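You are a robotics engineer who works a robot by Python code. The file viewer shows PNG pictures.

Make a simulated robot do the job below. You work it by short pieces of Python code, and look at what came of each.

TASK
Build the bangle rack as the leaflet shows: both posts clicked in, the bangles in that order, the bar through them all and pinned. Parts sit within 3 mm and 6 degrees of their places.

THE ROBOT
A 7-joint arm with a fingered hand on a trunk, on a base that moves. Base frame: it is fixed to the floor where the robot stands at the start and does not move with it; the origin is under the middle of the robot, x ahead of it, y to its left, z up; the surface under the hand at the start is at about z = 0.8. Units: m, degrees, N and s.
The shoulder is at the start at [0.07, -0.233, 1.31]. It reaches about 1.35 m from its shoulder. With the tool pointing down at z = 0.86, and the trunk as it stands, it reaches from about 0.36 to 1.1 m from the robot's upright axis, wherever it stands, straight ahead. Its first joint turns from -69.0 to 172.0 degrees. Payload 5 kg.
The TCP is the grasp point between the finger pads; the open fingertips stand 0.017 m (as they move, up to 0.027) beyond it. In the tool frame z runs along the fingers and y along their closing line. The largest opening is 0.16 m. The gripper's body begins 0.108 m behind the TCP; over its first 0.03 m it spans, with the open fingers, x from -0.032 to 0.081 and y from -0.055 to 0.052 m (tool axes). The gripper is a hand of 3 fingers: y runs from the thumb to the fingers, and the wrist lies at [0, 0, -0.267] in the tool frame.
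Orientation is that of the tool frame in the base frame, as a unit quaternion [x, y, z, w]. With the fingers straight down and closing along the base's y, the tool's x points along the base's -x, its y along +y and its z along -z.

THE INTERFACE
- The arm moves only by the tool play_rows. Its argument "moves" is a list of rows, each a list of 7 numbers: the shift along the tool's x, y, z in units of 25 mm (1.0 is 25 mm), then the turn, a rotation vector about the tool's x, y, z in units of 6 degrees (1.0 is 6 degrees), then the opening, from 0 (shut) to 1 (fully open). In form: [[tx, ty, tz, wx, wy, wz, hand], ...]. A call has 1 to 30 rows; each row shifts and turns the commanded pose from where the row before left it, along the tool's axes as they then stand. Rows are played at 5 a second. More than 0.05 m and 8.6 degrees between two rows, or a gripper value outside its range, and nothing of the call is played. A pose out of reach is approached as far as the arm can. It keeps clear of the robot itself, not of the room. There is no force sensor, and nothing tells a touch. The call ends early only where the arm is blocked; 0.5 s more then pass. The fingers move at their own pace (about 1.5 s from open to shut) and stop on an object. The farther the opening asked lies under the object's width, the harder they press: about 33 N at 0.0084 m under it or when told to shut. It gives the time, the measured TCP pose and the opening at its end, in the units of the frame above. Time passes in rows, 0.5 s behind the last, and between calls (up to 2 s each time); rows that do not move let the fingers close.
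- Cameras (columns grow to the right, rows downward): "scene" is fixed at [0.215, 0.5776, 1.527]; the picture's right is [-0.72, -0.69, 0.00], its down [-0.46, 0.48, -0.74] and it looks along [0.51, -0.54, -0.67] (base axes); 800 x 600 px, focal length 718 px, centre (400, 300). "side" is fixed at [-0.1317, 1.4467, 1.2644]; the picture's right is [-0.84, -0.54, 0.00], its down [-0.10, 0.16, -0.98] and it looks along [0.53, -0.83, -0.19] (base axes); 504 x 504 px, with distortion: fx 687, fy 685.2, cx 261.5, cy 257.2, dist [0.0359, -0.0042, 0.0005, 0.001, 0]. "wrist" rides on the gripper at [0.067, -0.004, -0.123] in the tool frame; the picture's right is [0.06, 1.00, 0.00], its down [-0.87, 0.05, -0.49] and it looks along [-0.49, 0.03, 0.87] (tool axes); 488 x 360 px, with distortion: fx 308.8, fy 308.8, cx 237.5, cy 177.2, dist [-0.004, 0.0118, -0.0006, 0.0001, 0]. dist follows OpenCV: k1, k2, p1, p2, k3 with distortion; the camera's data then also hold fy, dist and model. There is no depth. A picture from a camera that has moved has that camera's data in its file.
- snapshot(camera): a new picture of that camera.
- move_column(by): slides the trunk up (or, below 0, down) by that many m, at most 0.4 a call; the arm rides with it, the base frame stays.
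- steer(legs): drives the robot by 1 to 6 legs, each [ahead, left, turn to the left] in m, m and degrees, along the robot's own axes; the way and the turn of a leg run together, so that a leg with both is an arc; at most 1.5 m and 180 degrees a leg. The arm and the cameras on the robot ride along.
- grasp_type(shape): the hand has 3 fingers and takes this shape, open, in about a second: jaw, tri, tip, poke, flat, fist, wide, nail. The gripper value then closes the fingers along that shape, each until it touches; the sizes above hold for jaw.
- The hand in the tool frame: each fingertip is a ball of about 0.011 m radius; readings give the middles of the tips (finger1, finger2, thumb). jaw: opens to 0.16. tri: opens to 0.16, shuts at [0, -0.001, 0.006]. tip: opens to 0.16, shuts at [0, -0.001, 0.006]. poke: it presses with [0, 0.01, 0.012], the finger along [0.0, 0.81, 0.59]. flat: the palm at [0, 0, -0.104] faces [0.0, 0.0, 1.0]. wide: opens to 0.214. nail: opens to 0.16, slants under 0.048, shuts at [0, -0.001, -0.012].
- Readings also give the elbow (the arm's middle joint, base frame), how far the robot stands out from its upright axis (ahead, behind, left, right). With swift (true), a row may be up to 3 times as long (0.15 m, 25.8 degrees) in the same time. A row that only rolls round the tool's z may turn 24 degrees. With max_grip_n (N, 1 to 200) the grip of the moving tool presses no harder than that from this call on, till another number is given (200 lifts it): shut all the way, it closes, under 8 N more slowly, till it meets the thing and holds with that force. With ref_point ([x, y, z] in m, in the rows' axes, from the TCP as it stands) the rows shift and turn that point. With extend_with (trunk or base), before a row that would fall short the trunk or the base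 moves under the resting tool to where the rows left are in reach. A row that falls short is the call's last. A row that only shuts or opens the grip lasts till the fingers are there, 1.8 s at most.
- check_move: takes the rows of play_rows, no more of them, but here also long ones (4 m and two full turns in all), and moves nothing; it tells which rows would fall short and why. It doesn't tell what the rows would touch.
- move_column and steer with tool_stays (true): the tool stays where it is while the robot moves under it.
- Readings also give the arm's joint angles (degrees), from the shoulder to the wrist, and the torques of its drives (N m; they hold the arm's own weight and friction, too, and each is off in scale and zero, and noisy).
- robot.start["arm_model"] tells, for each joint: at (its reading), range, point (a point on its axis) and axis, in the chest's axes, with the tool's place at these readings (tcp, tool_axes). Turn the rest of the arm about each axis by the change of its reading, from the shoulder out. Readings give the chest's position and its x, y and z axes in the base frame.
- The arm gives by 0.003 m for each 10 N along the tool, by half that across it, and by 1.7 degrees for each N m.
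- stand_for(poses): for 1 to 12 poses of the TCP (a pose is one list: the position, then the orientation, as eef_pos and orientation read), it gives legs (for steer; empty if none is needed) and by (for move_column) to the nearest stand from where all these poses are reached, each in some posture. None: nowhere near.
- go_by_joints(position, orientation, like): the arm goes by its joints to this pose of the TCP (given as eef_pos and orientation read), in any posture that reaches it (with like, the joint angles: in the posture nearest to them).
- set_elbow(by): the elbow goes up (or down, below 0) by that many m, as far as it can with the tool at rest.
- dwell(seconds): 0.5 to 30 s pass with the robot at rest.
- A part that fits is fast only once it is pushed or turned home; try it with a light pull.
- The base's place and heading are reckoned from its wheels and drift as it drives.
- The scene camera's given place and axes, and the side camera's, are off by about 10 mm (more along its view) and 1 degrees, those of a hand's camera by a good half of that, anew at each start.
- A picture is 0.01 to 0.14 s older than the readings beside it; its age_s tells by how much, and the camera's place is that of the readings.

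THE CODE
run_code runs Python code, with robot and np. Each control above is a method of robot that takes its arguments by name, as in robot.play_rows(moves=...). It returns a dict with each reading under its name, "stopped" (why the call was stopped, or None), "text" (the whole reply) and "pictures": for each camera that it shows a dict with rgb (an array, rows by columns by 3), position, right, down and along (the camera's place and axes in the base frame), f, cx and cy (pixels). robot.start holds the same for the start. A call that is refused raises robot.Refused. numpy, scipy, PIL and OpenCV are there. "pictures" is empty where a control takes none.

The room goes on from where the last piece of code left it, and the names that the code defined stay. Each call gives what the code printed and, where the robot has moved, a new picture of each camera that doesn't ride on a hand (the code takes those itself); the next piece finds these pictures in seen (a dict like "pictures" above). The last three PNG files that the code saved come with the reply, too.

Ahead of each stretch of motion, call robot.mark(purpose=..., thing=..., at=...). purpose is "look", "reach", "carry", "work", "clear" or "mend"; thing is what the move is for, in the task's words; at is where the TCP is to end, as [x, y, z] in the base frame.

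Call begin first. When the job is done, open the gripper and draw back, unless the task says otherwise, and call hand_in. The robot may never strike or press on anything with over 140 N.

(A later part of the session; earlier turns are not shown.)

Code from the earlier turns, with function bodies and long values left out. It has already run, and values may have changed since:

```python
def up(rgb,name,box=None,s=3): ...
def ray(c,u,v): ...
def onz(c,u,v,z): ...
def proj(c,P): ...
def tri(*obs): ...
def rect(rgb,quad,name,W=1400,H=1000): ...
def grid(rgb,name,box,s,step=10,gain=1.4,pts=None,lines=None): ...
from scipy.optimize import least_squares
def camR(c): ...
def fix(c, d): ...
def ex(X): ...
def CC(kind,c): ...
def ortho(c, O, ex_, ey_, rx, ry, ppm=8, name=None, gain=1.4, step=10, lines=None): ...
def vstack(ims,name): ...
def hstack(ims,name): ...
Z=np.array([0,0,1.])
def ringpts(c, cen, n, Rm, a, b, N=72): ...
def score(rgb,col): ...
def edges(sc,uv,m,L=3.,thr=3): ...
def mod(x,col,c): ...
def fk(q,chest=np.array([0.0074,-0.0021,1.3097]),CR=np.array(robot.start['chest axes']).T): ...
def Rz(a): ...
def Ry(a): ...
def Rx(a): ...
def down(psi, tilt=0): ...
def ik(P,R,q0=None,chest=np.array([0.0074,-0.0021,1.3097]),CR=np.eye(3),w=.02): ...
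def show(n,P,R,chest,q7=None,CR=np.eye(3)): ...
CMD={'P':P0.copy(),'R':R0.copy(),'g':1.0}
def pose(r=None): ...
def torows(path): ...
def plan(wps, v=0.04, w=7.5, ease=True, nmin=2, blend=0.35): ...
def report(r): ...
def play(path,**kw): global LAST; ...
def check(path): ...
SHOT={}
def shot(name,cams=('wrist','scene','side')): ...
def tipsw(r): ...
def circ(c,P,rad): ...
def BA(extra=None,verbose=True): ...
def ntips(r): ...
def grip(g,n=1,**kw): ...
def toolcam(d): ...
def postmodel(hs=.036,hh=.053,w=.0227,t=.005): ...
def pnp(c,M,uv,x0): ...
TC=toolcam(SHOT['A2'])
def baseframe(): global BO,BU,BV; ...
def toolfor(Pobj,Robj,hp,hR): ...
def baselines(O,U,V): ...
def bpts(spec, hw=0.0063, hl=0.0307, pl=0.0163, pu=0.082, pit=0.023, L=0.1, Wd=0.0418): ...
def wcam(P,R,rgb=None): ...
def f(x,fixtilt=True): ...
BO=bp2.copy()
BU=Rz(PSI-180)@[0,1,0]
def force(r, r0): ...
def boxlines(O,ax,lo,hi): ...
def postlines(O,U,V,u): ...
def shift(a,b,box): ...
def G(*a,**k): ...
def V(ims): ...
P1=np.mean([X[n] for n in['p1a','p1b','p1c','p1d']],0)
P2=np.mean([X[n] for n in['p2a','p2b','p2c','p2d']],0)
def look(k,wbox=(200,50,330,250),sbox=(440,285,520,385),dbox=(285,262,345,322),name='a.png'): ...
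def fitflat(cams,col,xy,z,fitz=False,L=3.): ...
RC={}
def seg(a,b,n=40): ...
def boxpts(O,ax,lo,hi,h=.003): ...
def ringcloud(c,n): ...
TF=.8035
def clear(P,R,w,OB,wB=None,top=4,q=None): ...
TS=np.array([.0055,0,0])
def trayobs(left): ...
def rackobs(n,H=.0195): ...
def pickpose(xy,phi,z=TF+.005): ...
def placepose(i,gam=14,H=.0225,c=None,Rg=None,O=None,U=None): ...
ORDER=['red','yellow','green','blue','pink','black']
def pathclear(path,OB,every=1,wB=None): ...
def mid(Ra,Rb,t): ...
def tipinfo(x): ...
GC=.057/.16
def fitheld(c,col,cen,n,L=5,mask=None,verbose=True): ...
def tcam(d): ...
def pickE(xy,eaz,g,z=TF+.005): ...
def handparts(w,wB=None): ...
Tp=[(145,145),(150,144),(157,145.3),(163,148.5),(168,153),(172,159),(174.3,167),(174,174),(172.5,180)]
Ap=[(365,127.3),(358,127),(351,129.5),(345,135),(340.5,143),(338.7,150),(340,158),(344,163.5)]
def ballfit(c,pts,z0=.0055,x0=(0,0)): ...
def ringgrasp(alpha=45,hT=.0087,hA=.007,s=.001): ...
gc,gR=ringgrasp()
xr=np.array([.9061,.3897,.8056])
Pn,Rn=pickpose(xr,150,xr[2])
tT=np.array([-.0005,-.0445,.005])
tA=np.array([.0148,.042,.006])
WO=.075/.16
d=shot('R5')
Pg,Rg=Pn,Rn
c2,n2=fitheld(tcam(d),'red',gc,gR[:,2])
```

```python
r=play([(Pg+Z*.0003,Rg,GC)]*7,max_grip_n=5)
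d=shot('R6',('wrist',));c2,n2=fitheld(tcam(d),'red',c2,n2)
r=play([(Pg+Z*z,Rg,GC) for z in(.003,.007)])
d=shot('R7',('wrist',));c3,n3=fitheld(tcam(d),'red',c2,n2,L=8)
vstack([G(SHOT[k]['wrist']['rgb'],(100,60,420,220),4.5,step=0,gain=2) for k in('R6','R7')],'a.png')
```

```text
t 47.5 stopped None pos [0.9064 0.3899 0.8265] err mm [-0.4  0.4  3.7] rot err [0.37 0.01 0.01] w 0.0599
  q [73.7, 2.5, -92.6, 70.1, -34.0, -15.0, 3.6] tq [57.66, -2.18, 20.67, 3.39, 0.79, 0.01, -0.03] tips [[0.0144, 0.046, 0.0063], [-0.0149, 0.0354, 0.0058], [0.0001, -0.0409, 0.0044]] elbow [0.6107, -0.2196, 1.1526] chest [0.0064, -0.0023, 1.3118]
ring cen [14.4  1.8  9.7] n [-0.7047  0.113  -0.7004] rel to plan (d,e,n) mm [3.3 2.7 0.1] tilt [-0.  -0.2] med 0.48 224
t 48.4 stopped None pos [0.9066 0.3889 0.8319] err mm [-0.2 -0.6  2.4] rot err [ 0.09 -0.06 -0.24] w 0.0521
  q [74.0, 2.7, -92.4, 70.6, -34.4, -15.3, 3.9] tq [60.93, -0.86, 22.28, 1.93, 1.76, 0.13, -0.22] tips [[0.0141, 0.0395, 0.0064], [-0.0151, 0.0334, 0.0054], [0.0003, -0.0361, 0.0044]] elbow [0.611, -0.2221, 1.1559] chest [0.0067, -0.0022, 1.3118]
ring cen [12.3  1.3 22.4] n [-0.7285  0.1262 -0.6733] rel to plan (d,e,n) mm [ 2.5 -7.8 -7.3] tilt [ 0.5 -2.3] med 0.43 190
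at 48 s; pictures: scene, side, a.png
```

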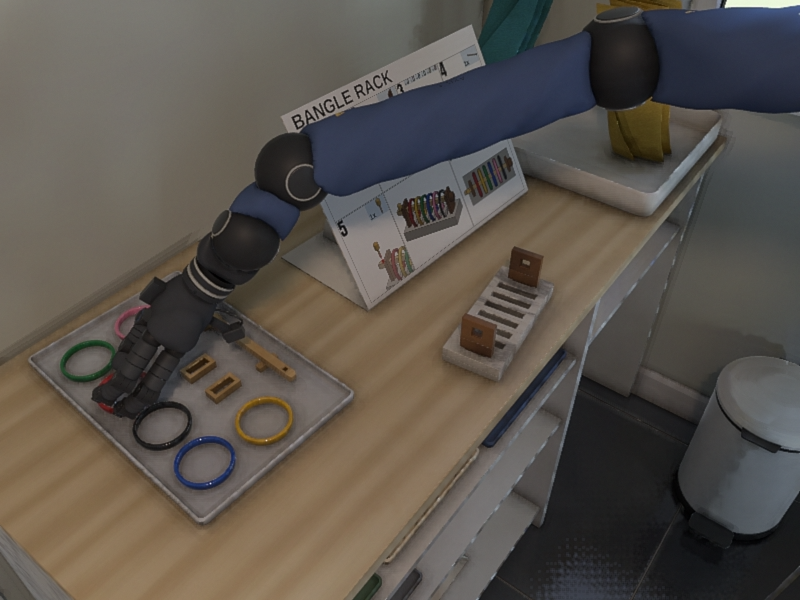

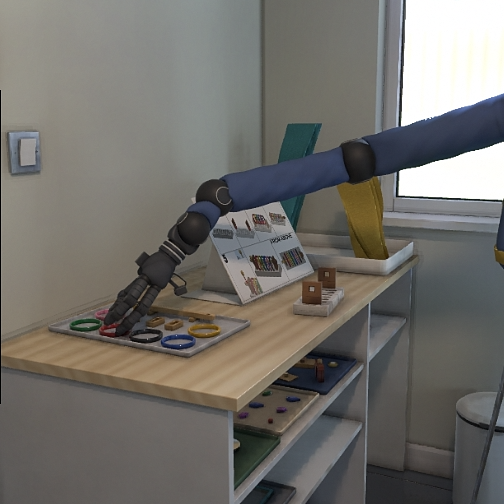

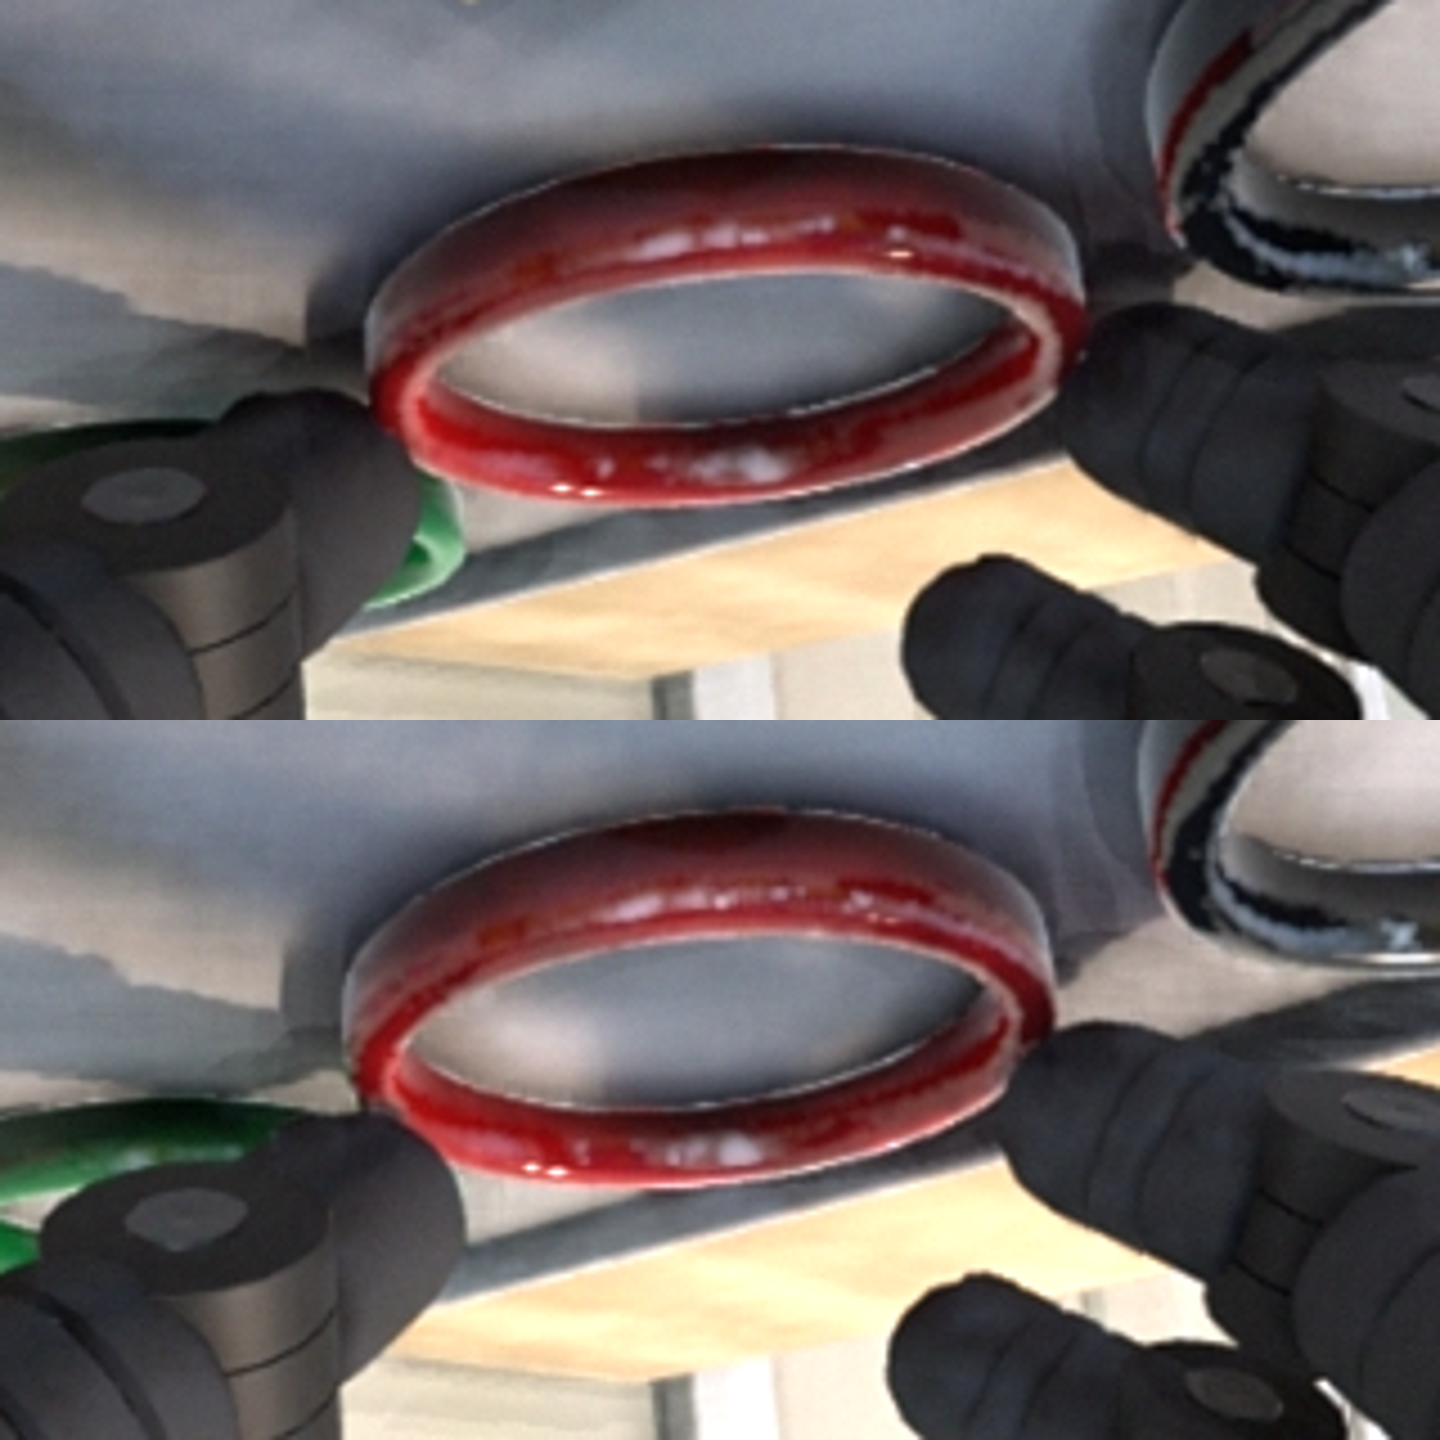

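```python
d=shot('R7');r=SHOT['R7']['r']
for k in('R5','R6','R7'):
    p_,R_=pose(SHOT[k]['r']);Wc=wcam(p_,R_,SHOT[k]['wrist']['rgb'])
    c_,n_=fitheld(tcam(SHOT[k]),'red',*( (c2,n2) if k!='R7' else (c3,n3)),verbose=False)
    print(k,fitflat([Wc],'red',[.907,.390],.809,True,L=6),p_+R_@c_,R_@n_)
Sn=CC('scene',d['scene'])
hstack([G(SHOT[k]['scene']['rgb'],(55,330,175,440),7,gain=2,step=10) for k in('R5','R7')],'a.png')
hstack([G(SHOT[k]['side']['rgb'],(85,300,150,345),13,gain=2,step=10) for k in('R5','R7')],'b.png')
```

```text
R5 (array([0.9051, 0.3877, 0.8092]), np.float64(0.3061594704155196)) [0.905  0.3876 0.8092] [-0.0051  0.0028  1.    ]
R6 (array([0.9017, 0.3902, 0.8095]), np.float64(0.2938499716649603)) [0.9014 0.3895 0.8097] [ 0.0019 -0.0038  1.    ]
R7 (array([0.9039, 0.3884, 0.8096]), np.float64(0.3676324402292924)) [0.9081 0.3977 0.8075] [0.0117 0.036  0.9993]
at 48 s; pictures: a.png, b.png
```

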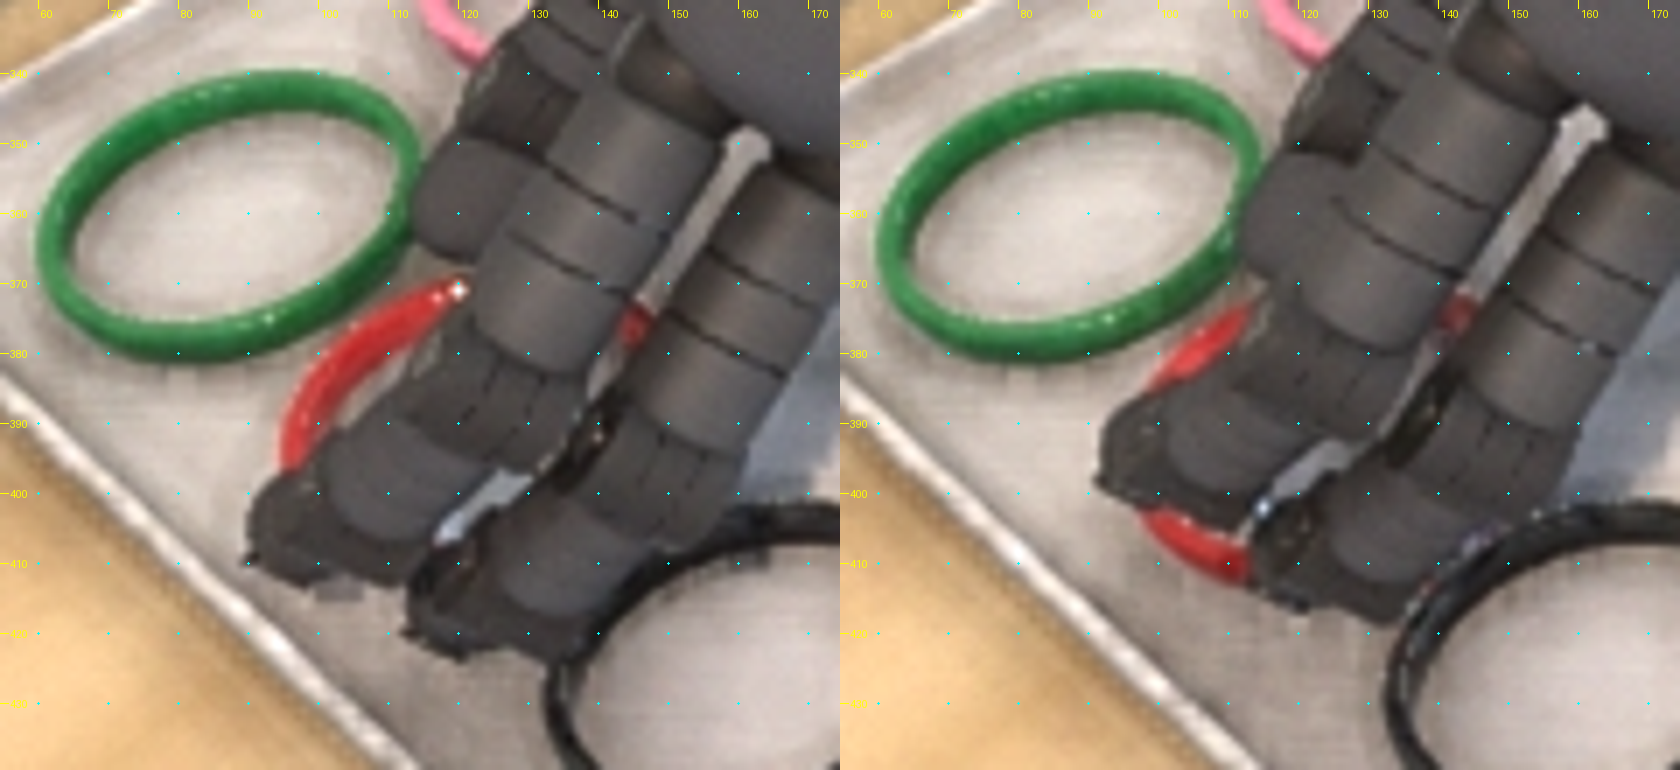

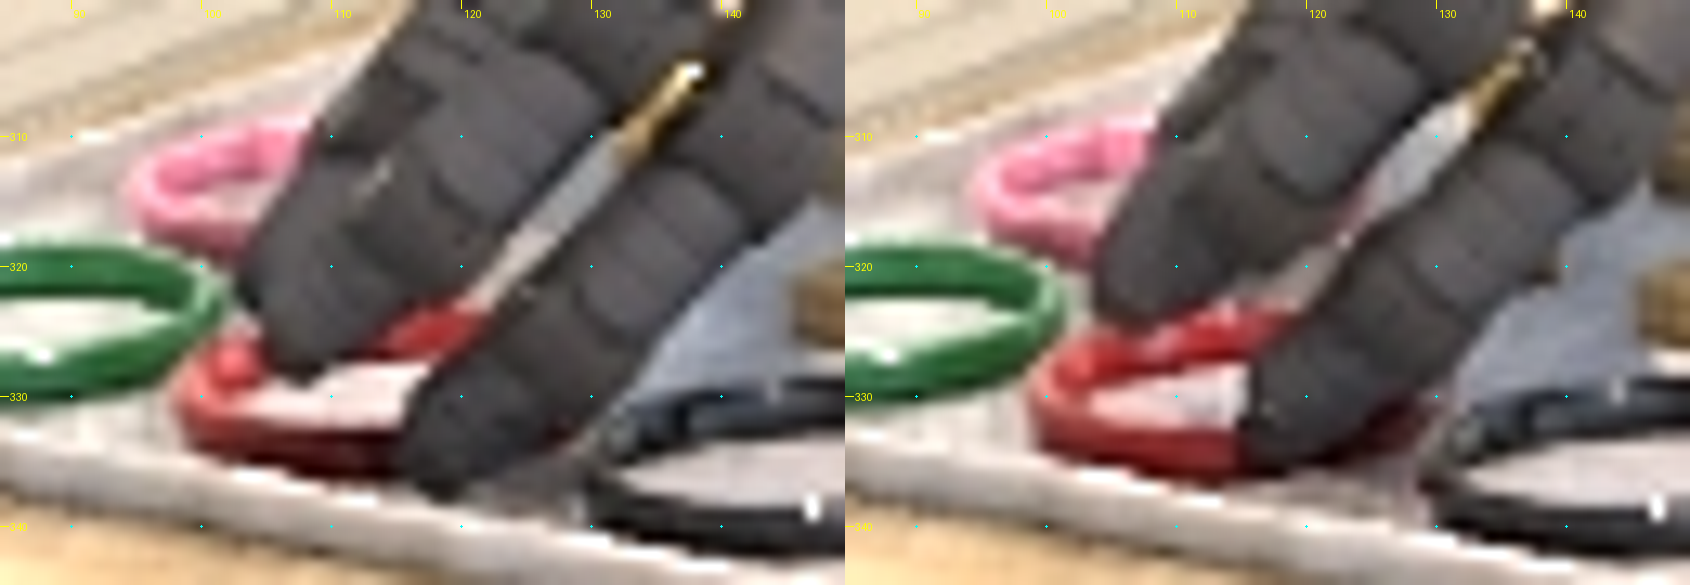

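```python
RC['red']=np.array([.9040,.3885,.8097])
def wallpose(xy,az,z,rad=.030):
    return np.r_[np.array(xy[:2])+rad*(Rz(az)@[1,0,0])[:2],z],down(az+90)
for col,az in(('red',315),('yellow',270),('green',225),('green',270),('blue',225),('pink',270),('pink',225),('black',270)):
    P,R=wallpose(RC[col],az,.805)
    for c_ in([0.0074,-0.0021,1.3097],[0.0074,-0.0021,1.16]): show(f'{col} {az} {c_[2]}',P,R,c_)
P,R=wallpose(RC['red'],315,.86)
check(plan([(CMD['P']+Z*.03,CMD['R'],.42),(P,R,.42),(P-Z*.055,R,.42)]))
for col,az in(('green',225),('green',270),('pink',270)):
    P,R=wallpose(RC[col],az,.86);check(plan([(P,R,.42),(P-Z*.055,R,.42)]))
```

```text
red 315 1.3097         [  86.  -23. -116.   32.  -66.   18.   16.] 32.1 7.1 elbow [0.57 0.02 1.26]
red 315 1.16           [  99.  -23. -119.   37.  -69.   30.   20.] 26.3 6.1 elbow [0.57 0.02 1.22]
yellow 270 1.3097      [  94.   -9. -115.   76.  -65.   10.   85.] 0.0 0.0 elbow [ 0.62 -0.12  1.33]
yellow 270 1.16        [ 108.   -8. -116.   82.  -64.   22.   91.] 0.0 0.0 elbow [ 0.6  -0.12  1.32]
green 225 1.3097       [  88.  -23. -126.   32.  -57.   27.  112.] 46.4 10.1 elbow [0.58 0.01 1.28]
green 225 1.16         [ 101.  -23. -129.   37.  -58.   38.  117.] 39.4 9.1 elbow [0.57 0.01 1.23]
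green 270 1.3097       [  90.  -23. -133.   32.  -51.   32.   71.] 50.2 10.9 elbow [0.58 0.01 1.28]
green 270 1.16         [ 101.  -23. -135.   37.  -51.   42.   76.] 42.5 9.8 elbow [0.57 0.01 1.24]
blue 225 1.3097        [  90.  -18. -112.   65.  -70.   10.  129.] 0.0 0.0 elbow [ 0.6  -0.03  1.3 ]
blue 225 1.16          [ 106.  -17. -113.   71.  -68.   23.  135.] 0.0 0.0 elbow [ 0.58 -0.03  1.29]
pink 270 1.3097        [  91.  -23. -147.   31.  -44.   45.   76.] 25.7 5.8 elbow [0.58 0.01 1.29]
pink 270 1.16          [ 102.  -23. -147.   36.  -46.   53.   78.] 18.8 4.6 elbow [0.57 0.01 1.24]
pink 225 1.3097        [  91.  -23. -144.   33.  -47.   43.  121.] 22.1 5.0 elbow [0.58 0.01 1.3 ]
pink 225 1.16          [ 103.  -23. -145.   38.  -47.   52.  123.] 15.7 3.8 elbow [0.57 0.01 1.25]
black 270 1.3097       [  86.  -23. -110.   39.  -75.   12.   65.] 0.0 0.0 elbow [0.57 0.02 1.26]
black 270 1.16         [ 104.  -22. -122.   52.  -67.   33.   77.] 0.0 0.0 elbow [0.57 0.01 1.27]
11 would fall short: row 8, 9, 10, 11 (row 8: joint 2 at its end (1 is at the shoulder); short by 0.003 m and 6.0 degrees; no clear posture reaches the last pose from here; it does with the base 0.071 m ahead and 0.071 to the left; it does with the tool turned by [11.0, -11.0, 0.0] degrees about the base axes; with extend_with the robot looks for a place from which the rows are in reach)
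fingertips at the last pose, as now bent (base frame): [[0.886, 0.385, 0.801], [0.912, 0.401, 0.801], [0.95, 0.342, 0.804]]
18 would fall short: row 12, 13, 14, 15, 16, 17, 18 (row 12: joint 2 at its end (1 is at the shoulder); short by 0.004 m and 7.0 degrees; no clear posture reaches the last pose from here; it does with the base 0.071 m ahead and 0.071 to the left and the trunk moved by -0.15; it does with the tool turned by [21.0, -21.0, 0.0] degrees about the base axes; with extend_with the robot looks for a place from which the rows are in reach)
fingertips at the last pose, as now bent (base frame): [[0.986, 0.411, 0.801], [1.002, 0.385, 0.801], [0.942, 0.347, 0.803]]
13 would fall short: row 8, 9, 10, 11, 12, 13 (row 8: joint 2 at its end (1 is at the shoulder); short by 0.008 m and 6.0 degrees; no clear posture reaches the last pose from here; it does with the base 0.2 m ahead and 0.0 to the left; it does with the tool turned by [21.0, -21.0, 0.0] degrees about the base axes; with extend_with the robot looks for a place from which the rows are in reach)
fingertips at the last pose, as now bent (base frame): [[0.974, 0.404, 0.801], [1.004, 0.397, 0.801], [0.989, 0.328, 0.803]]
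13 would fall short: row 10, 11, 13 (row 10: joint 2 at its end (1 is at the shoulder); short by 0.006 m and 3.0 degrees; no clear posture reaches the last pose from here; it does with the base 0.1 m ahead and 0.0 to the left; it does with the tool turned by [21.0, -21.0, 0.0] degrees about the base axes; with extend_with the robot looks for a place from which the rows are in reach)
fingertips at the last pose, as now bent (base frame): [[0.985, 0.316, 0.802], [1.015, 0.309, 0.802], [1.0, 0.24, 0.804]]
at 48 s; pictures: scene, side
```

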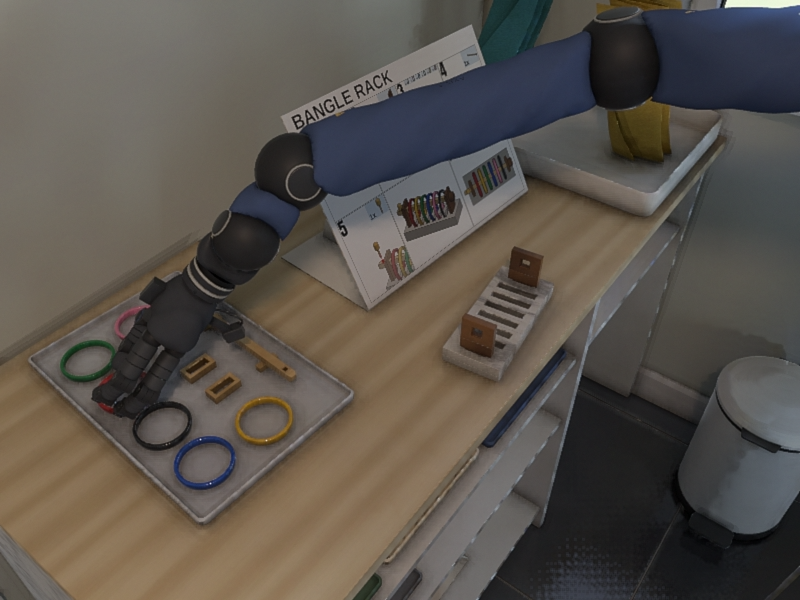

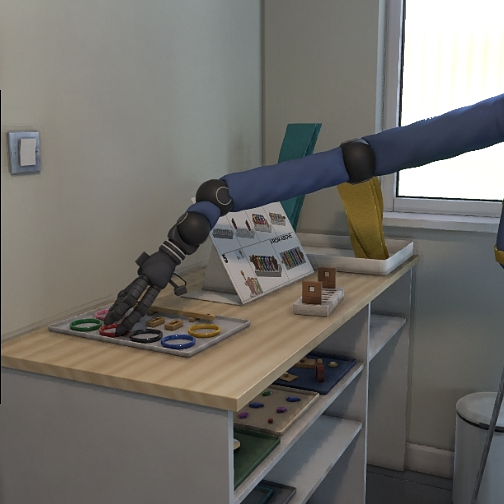

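```python
PED=np.r_[((P1+P2)/2+TS)[:2],TF+.013+.005];print(PED)
for c_ in([0.067,0.16,1.31],[0.087,0.2,1.31]):
    print(c_)
    for col,az in(('red',315),('yellow',225),('green',225),('blue',225),('pink',270),('black',270)):
        P,R=wallpose(RC[col],az,.805);show(f'{col} {az}',P,R,c_)
    show('ped',*pickpose(PED,125,PED[2]),c_,0)
    show('place0',*placepose(0),c_,130);show('place5',*placepose(5),c_,130)
    show('barpick',[.965,.236,.825],down(182.6),c_,-100)
    show('bar start',BO-BU*.31+Z*.045,down(104),c_,-20);show('bar end',BO-BU*.11+Z*.045,down(104),c_,-20)
    show('pin',[.921,.301,.84],down(90),c_,0)
```

```text
[0.8409 0.2971 0.8215]
[0.067, 0.16, 1.31]
red 315                [  92.   -8. -118.   57.  -67.   16.   24.] 0.0 0.0 elbow [0.68 0.04 1.31]
yellow 225             [  95.    8. -116.  101.  -64.    1.  138.] 0.0 0.0 elbow [ 0.69 -0.11  1.35]
green 225              [  89.  -13. -118.   44.  -69.   20.  106.] 0.0 0.0 elbow [0.67 0.08 1.29]
blue 225               [  94.   -1. -114.   94.  -65.    3.  139.] 0.0 0.0 elbow [ 0.69 -0.03  1.34]
pink 270               [  91.   -5. -120.   49.  -67.   20.   58.] 0.0 0.0 elbow [0.69 0.01 1.3 ]
black 270              [  94.   -2. -116.   79.  -64.    9.   83.] 0.0 0.0 elbow [ 0.69 -0.01  1.34]
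ped                    [ 58.  27. -77. 109. -46. -51.  20.] 0.0 0.0 elbow [ 0.57 -0.29  1.05]
place0                 [ 50.  68. -70. 122. -48.  11. 126.] 0.0 0.0 elbow [ 0.33 -0.58  1.17]
place5                 [ 53.  74. -72. 114. -50.  22. 118.] 0.0 0.0 elbow [ 0.29 -0.6   1.21]
barpick                [  95.    2. -121.   64.  -64.   18. -118.] 0.0 0.0 elbow [ 0.69 -0.06  1.35]
bar start              [ 103.   68. -118.  109.  -73.   -0.  -65.] 0.0 0.0 elbow [ 0.37 -0.58  1.35]
bar end                [ 104.   55. -121.  124.  -69.   -3.  -38.] 0.0 0.0 elbow [ 0.47 -0.51  1.38]
pin                    [  96.   -1. -119.   68.  -65.   17.  -19.] 0.0 0.0 elbow [ 0.69 -0.03  1.36]
[0.087, 0.2, 1.31]
red 315                [  93.   -3. -118.   67.  -65.   14.   27.] 0.0 0.0 elbow [0.71 0.03 1.33]
yellow 225             [  96.   12. -117.  107.  -64.   -1.  138.] 0.0 0.0 elbow [ 0.71 -0.11  1.35]
green 225              [  91.   -6. -117.   56.  -68.   16.  110.] 0.0 0.0 elbow [0.71 0.06 1.31]
blue 225               [  95.    3. -115.  100.  -65.    1.  141.] 0.0 0.0 elbow [ 0.71 -0.03  1.35]
pink 270               [  92.    1. -119.   59.  -66.   17.   61.] 0.0 0.0 elbow [ 0.71 -0.01  1.32]
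black 270              [  95.    2. -117.   86.  -64.    7.   85.] 0.0 0.0 elbow [ 0.71 -0.02  1.35]
ped                    [ 57.  32. -76. 114. -45. -51.  20.] 0.0 0.0 elbow [ 0.57 -0.29  1.05]
place0                 [ 47.  72. -68. 123. -48.  14. 124.] 0.0 0.0 elbow [ 0.31 -0.56  1.18]
place5                 [ 51.  78. -71. 114. -50.  25. 115.] 0.0 0.0 elbow [ 0.28 -0.57  1.22]
barpick                [  96.    7. -121.   71.  -63.   15. -116.] 0.0 0.0 elbow [ 0.71 -0.07  1.36]
bar start              [ 102.   73. -116.  108.  -75.   -1.  -69.] 0.0 0.0 elbow [ 0.35 -0.56  1.34]
bar end                [ 104.   60. -121.  125.  -71.   -4.  -42.] 0.0 0.0 elbow [ 0.45 -0.5   1.37]
pin                    [  97.    4. -119.   76.  -64.   14.  -17.] 0.0 0.0 elbow [ 0.71 -0.03  1.37]
at 48 s; pictures: none, as the robot has not moved
```

```python
robot.mark(purpose='mend',thing='red bangle',at=[.925,.367,.87])
Pv,Rv=wallpose(RC['red'],315,.87)
Rm=mid(CMD['R'],Rv,.5)
path=plan([(CMD['P']+Z*.025,CMD['R'],.42),(Pv+[-.008,.008,.015],Rm,.42)]);check(path)
r=play(path)
r=robot.steer(legs=[[.07,.18,0]],tool_stays=True);LAST=r;report(r);print(r['robot x, y, heading'])
```

```text
6 every row is in reach
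fingertips at the last pose, as now bent (base frame): [[0.879, 0.394, 0.879], [0.903, 0.409, 0.889], [0.945, 0.353, 0.881]]
t 50.2 stopped None pos [0.9172 0.3755 0.8864] err mm [-0.   0.2  1.4] rot err [-0.01 -0.13  0.14] w 0.0667
  q [84.6, -9.5, -92.1, 52.9, -62.9, -5.1, 12.7] tq [63.09, 0.07, 19.52, -1.39, 1.08, 0.17, 0.07] tips [[0.0154, 0.0442, 0.006], [-0.015, 0.0447, 0.0065], [-0.0002, -0.0464, 0.0055]] elbow [0.6149, -0.1047, 1.2598] chest [0.0077, 0.0005, 1.3099]
t 54.6 stopped None pos [0.9168 0.3783 0.8869] err mm [-0.4  3.   1.9] rot err [-0.11 -0.14 -0.03] w 0.0667
  q [83.1, 12.8, -90.0, 85.4, -65.4, -12.0, 20.9] tq [62.34, -0.9, 23.71, -1.11, 0.78, 0.17, 0.06] tips [[0.0154, 0.0442, 0.006], [-0.015, 0.0447, 0.0065], [-0.0002, -0.0464, 0.0055]] elbow [0.6887, -0.1351, 1.2426] chest [0.0764, 0.1813, 1.3085]
[0.0721, 0.1829, 0.1]
at 55 s; pictures: scene, side
```

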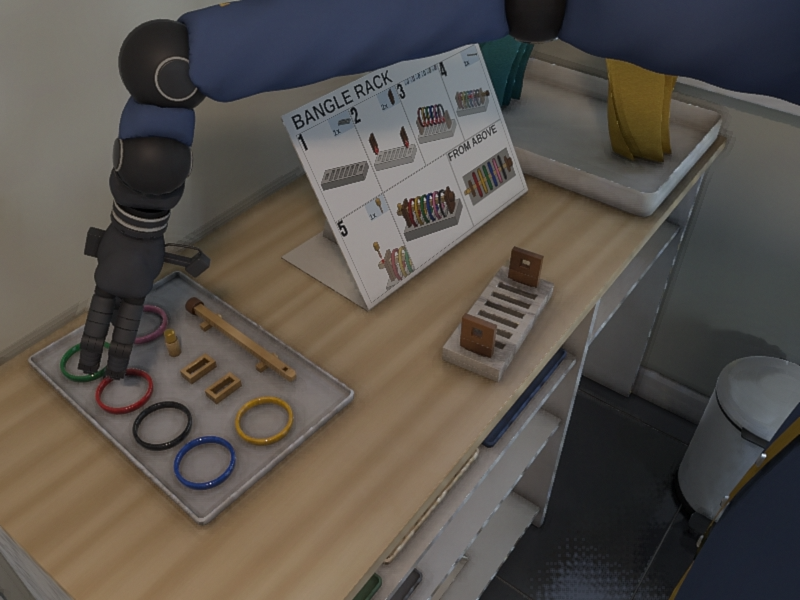

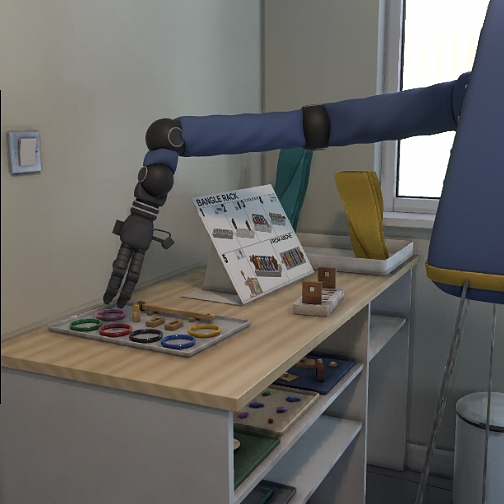

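```python
r=robot.grasp_type(shape='nail');LAST=r;report(r);print(r['text'][:900]);CMD['g']=1.
Pv,Rv=wallpose(RC['red'],315,.845)
WN=.022/.16
path=plan([(Pv+Z*.012,Rv,WN),(Pv,Rv,WN)]);path=[(p,R_,WN) for p,R_,g in path]
r=play(path)
d=shot('N1');Wc=wcam(CMD['P'],CMD['R'],d['wrist']['rgb'])
for col in('red','black','green'): print(col,fitflat([Wc],col,RC[col][:2],.807,True,L=7))
grid(d['wrist']['rgb'],'a.png',(0,0,488,360),3.5,step=0,gain=2)
hstack([G(d['scene']['rgb'],(60,280,200,430),6,gain=2.2,step=0),G(d['side']['rgb'],(85,250,165,345),10,gain=2.2,step=0)],'b.png')
```

```text
t 55.5 stopped None pos [0.9171 0.3784 0.8865] err mm [-0.1  3.1  1.5] rot err [-0.11 -0.14 -0.03] w 0.159
  q [83.1, 12.7, -90.0, 85.3, -65.4, -11.9, 20.9] tq [60.64, 1.44, 22.9, -0.18, 0.96, 0.06, 0.01] tips [[0.0152, 0.0892, 0.0071], [-0.0151, 0.0888, 0.0065], [-0.0007, -0.0913, 0.0049]] elbow [0.6887, -0.1351, 1.2426] chest [0.0765, 0.1811, 1.3085]
time: 55.5
eef_pos: [0.9171, 0.3784, 0.8865]
orientation: [-0.397, 0.897, 0.11, 0.163]
gripper_width: 0.159
shape: nail
fingertips: [[0.0152, 0.0892, 0.0071], [-0.0151, 0.0888, 0.0065], [-0.0007, -0.0913, 0.0049]]
joint angles: [83.1, 12.7, -90.0, 85.3, -65.4, -11.9, 20.9]
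joint torques: [60.64, 1.44, 22.9, -0.18, 0.96, 0.06, 0.01]
elbow: [0.6887, -0.1351, 1.2426]
trunk travel left (down, up): [-0.7, 0.24]
robot x, y, heading: [0.0721, 0.1828, 0.1]
stands out: [0.936, 0.28, 0.285, 0.398]
chest position: [0.0765, 0.1811, 1.3085]
chest axes: [[1.0, -0.0016, -0.0054], [0.0016, 1.0, 0.0019], [0.0054, -0.0019, 1.0]]
t 57.1 stopped None pos [0.9239 0.3721 0.8465] err mm [-1.3  4.8  1.5] rot err [ 0.28 -0.38  0.03] w 0.0681
  q [90.0, -3.3, -106.3, 62.8, -75.0, 6.9, 21.9] tq [63.27, 1.67, 19.6, -3.04, -0.42, 0.3, -0.16] tips [[0.0147, 0.0375, -0.006], [-0.0147, 0.0349, -0.009], [0.0002, -0.0534, 0.0042]] elbow [0.6999, 0.0162, 1.311] chest [0.0769, 0.1824, 1.3237]
red (array([0.9054, 0.3868, 0.8074]), np.float64(0.3430997400668783))
black (array([0.8218, 0.3825, 0.8095]), np.float64(0.3473228739089743))
green (array([0.9897, 0.3931, 0.8049]), np.float64(0.3878164445223743))
at 57 s; pictures: scene, side, a.png, b.png
```

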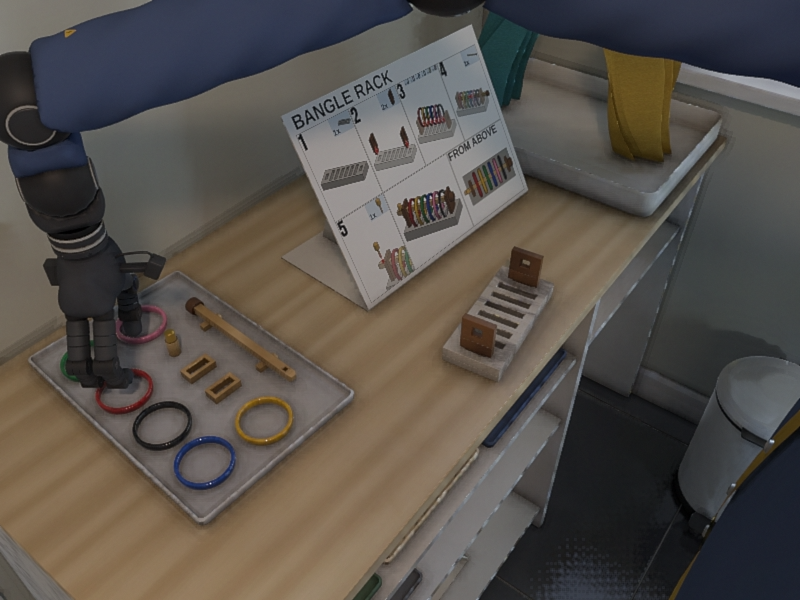

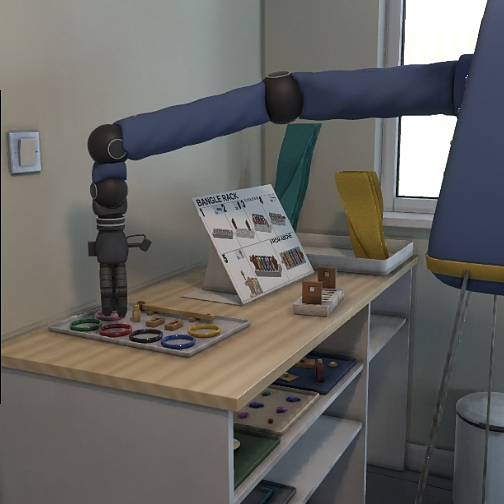

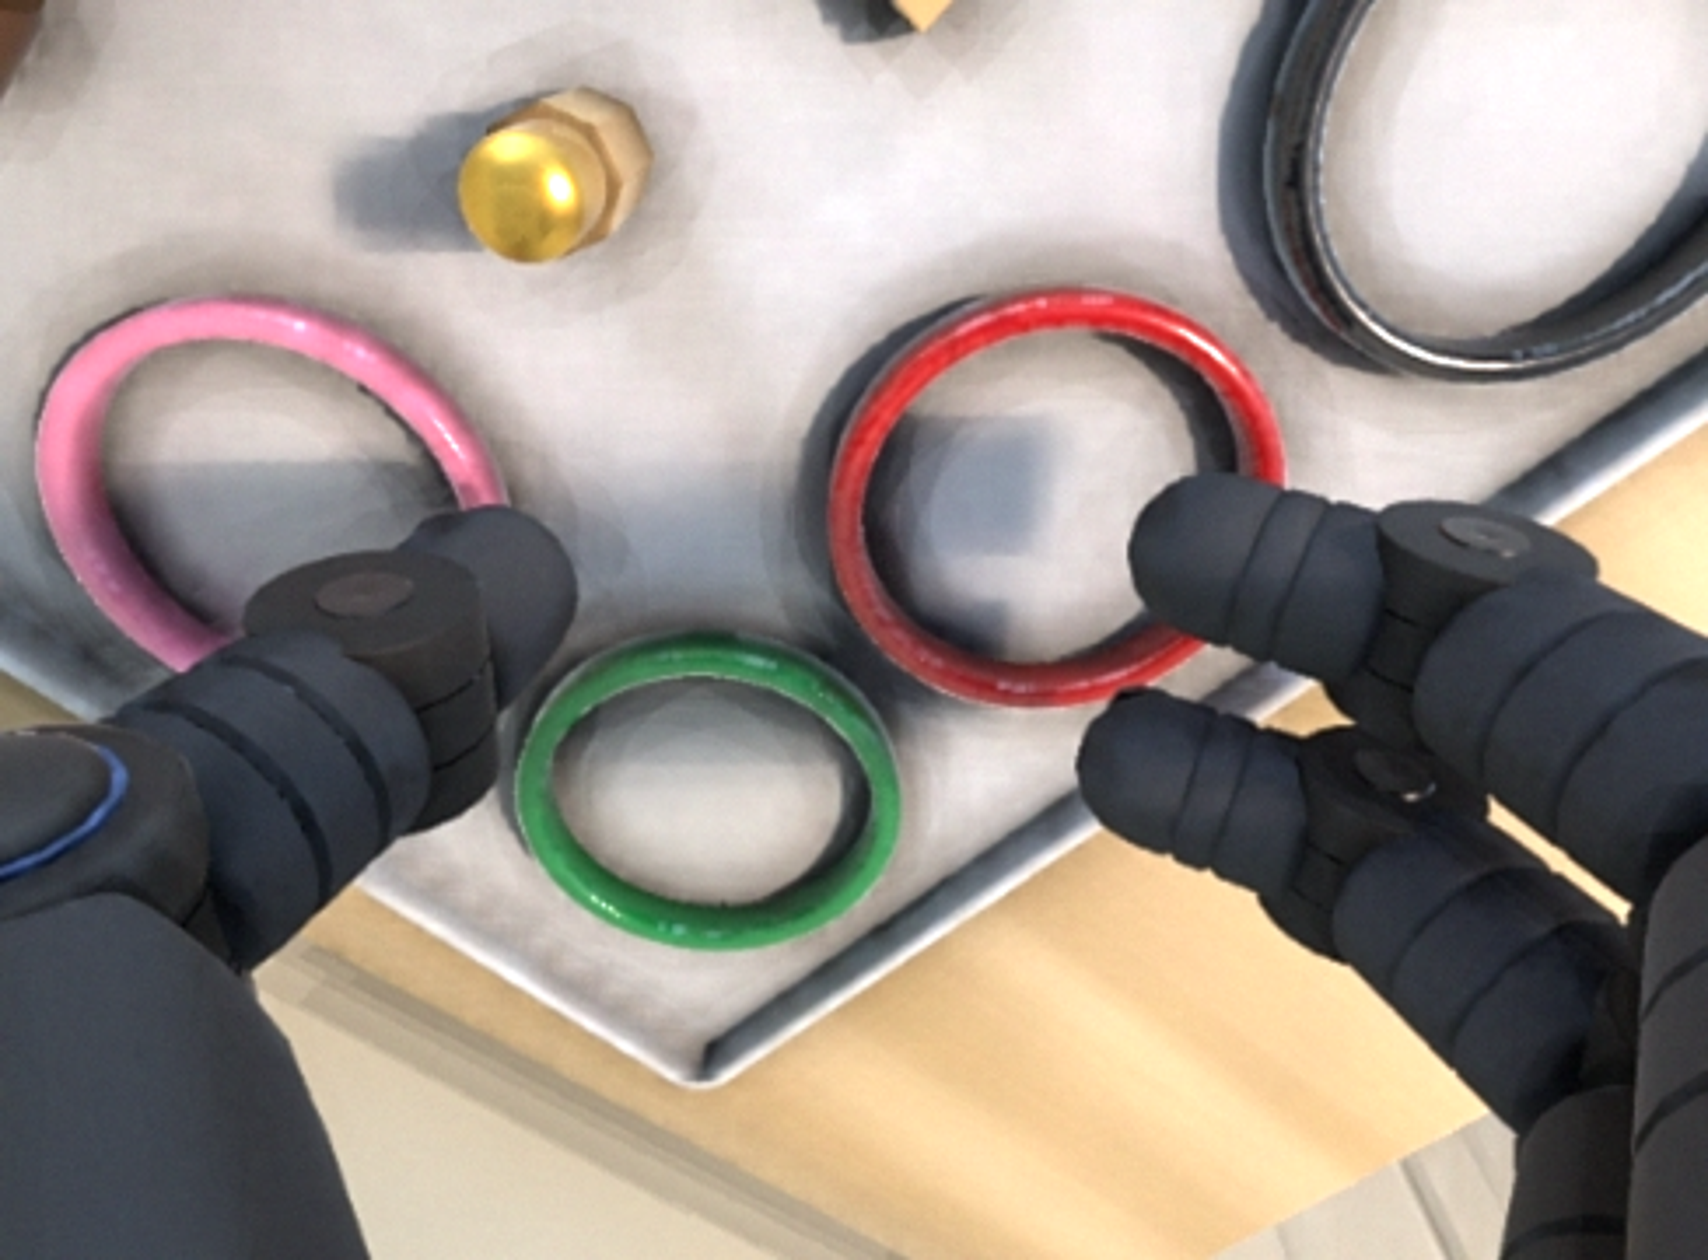

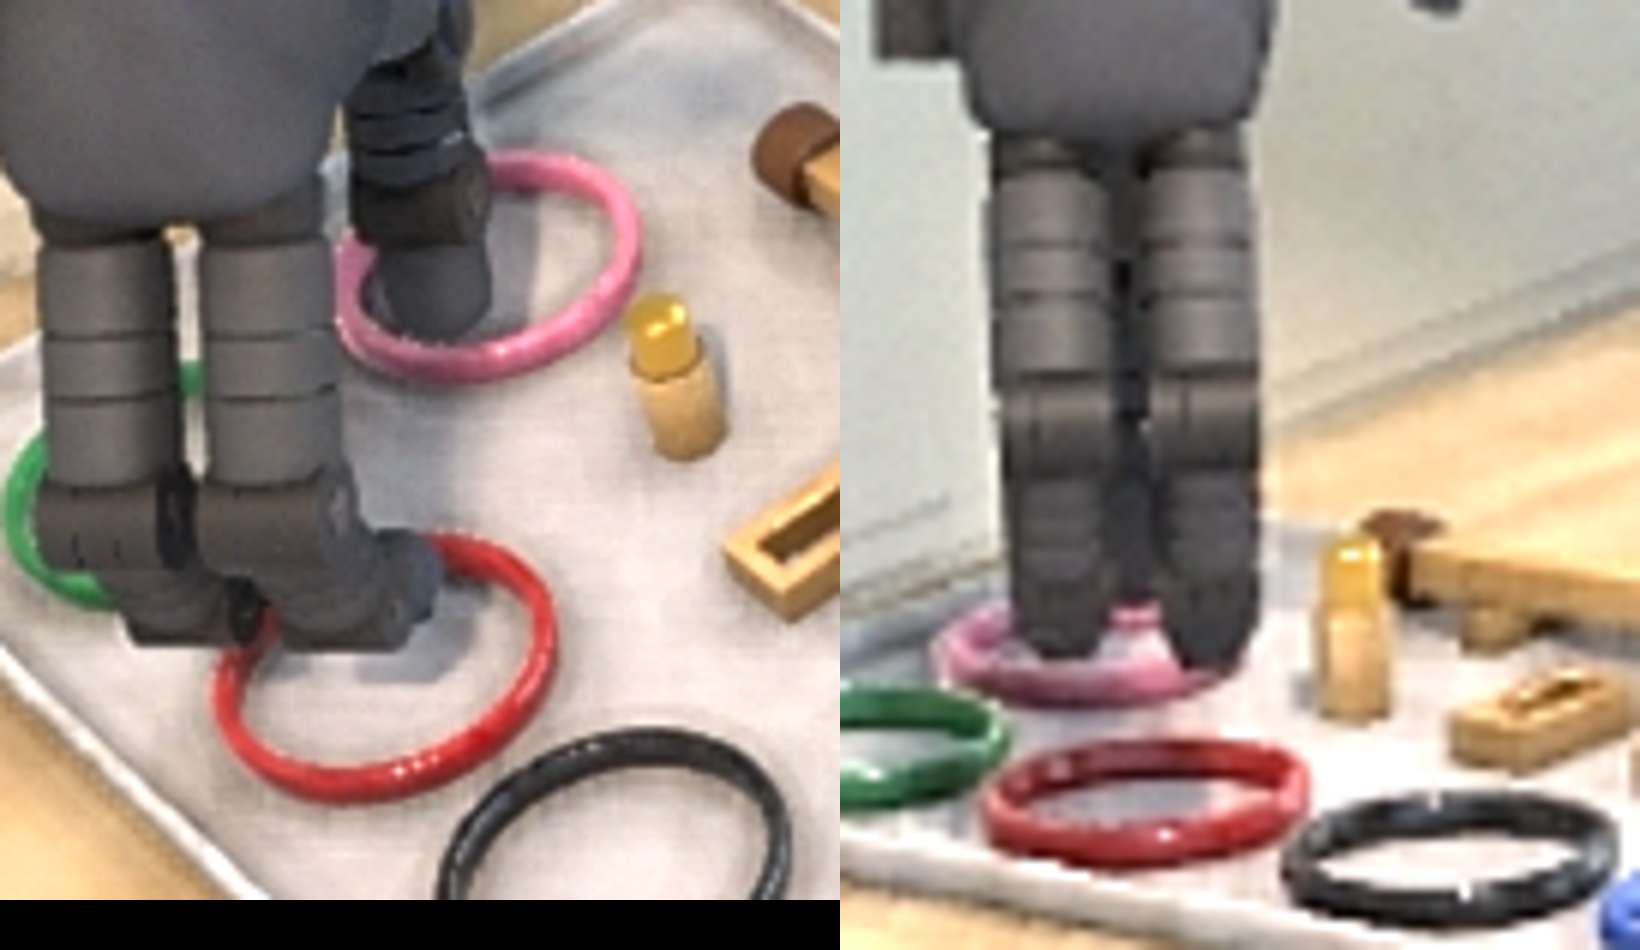

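```python
d=shot('N2');s_=robot.snapshot(camera='wrist');print(s_['text'])
grid(d['wrist']['rgb'],'a.png',(80,60,400,300),5,step=10,gain=2.2)
hstack([G(d['scene']['rgb'],(60,280,200,430),6,gain=2.2,step=0),G(d['side']['rgb'],(85,250,165,345),10,gain=2.2,step=0)],'b.png')
print(robot.check_move(moves=[[0,0,0,0,0,0,WN]])['text'])
```

```text
taken
every row is in reach
fingertips at the last pose, as now bent (base frame): [[0.897, 0.377, 0.858], [0.919, 0.397, 0.859], [0.945, 0.35, 0.86]]
at 58 s; pictures: scene, side, a.png, b.png
```

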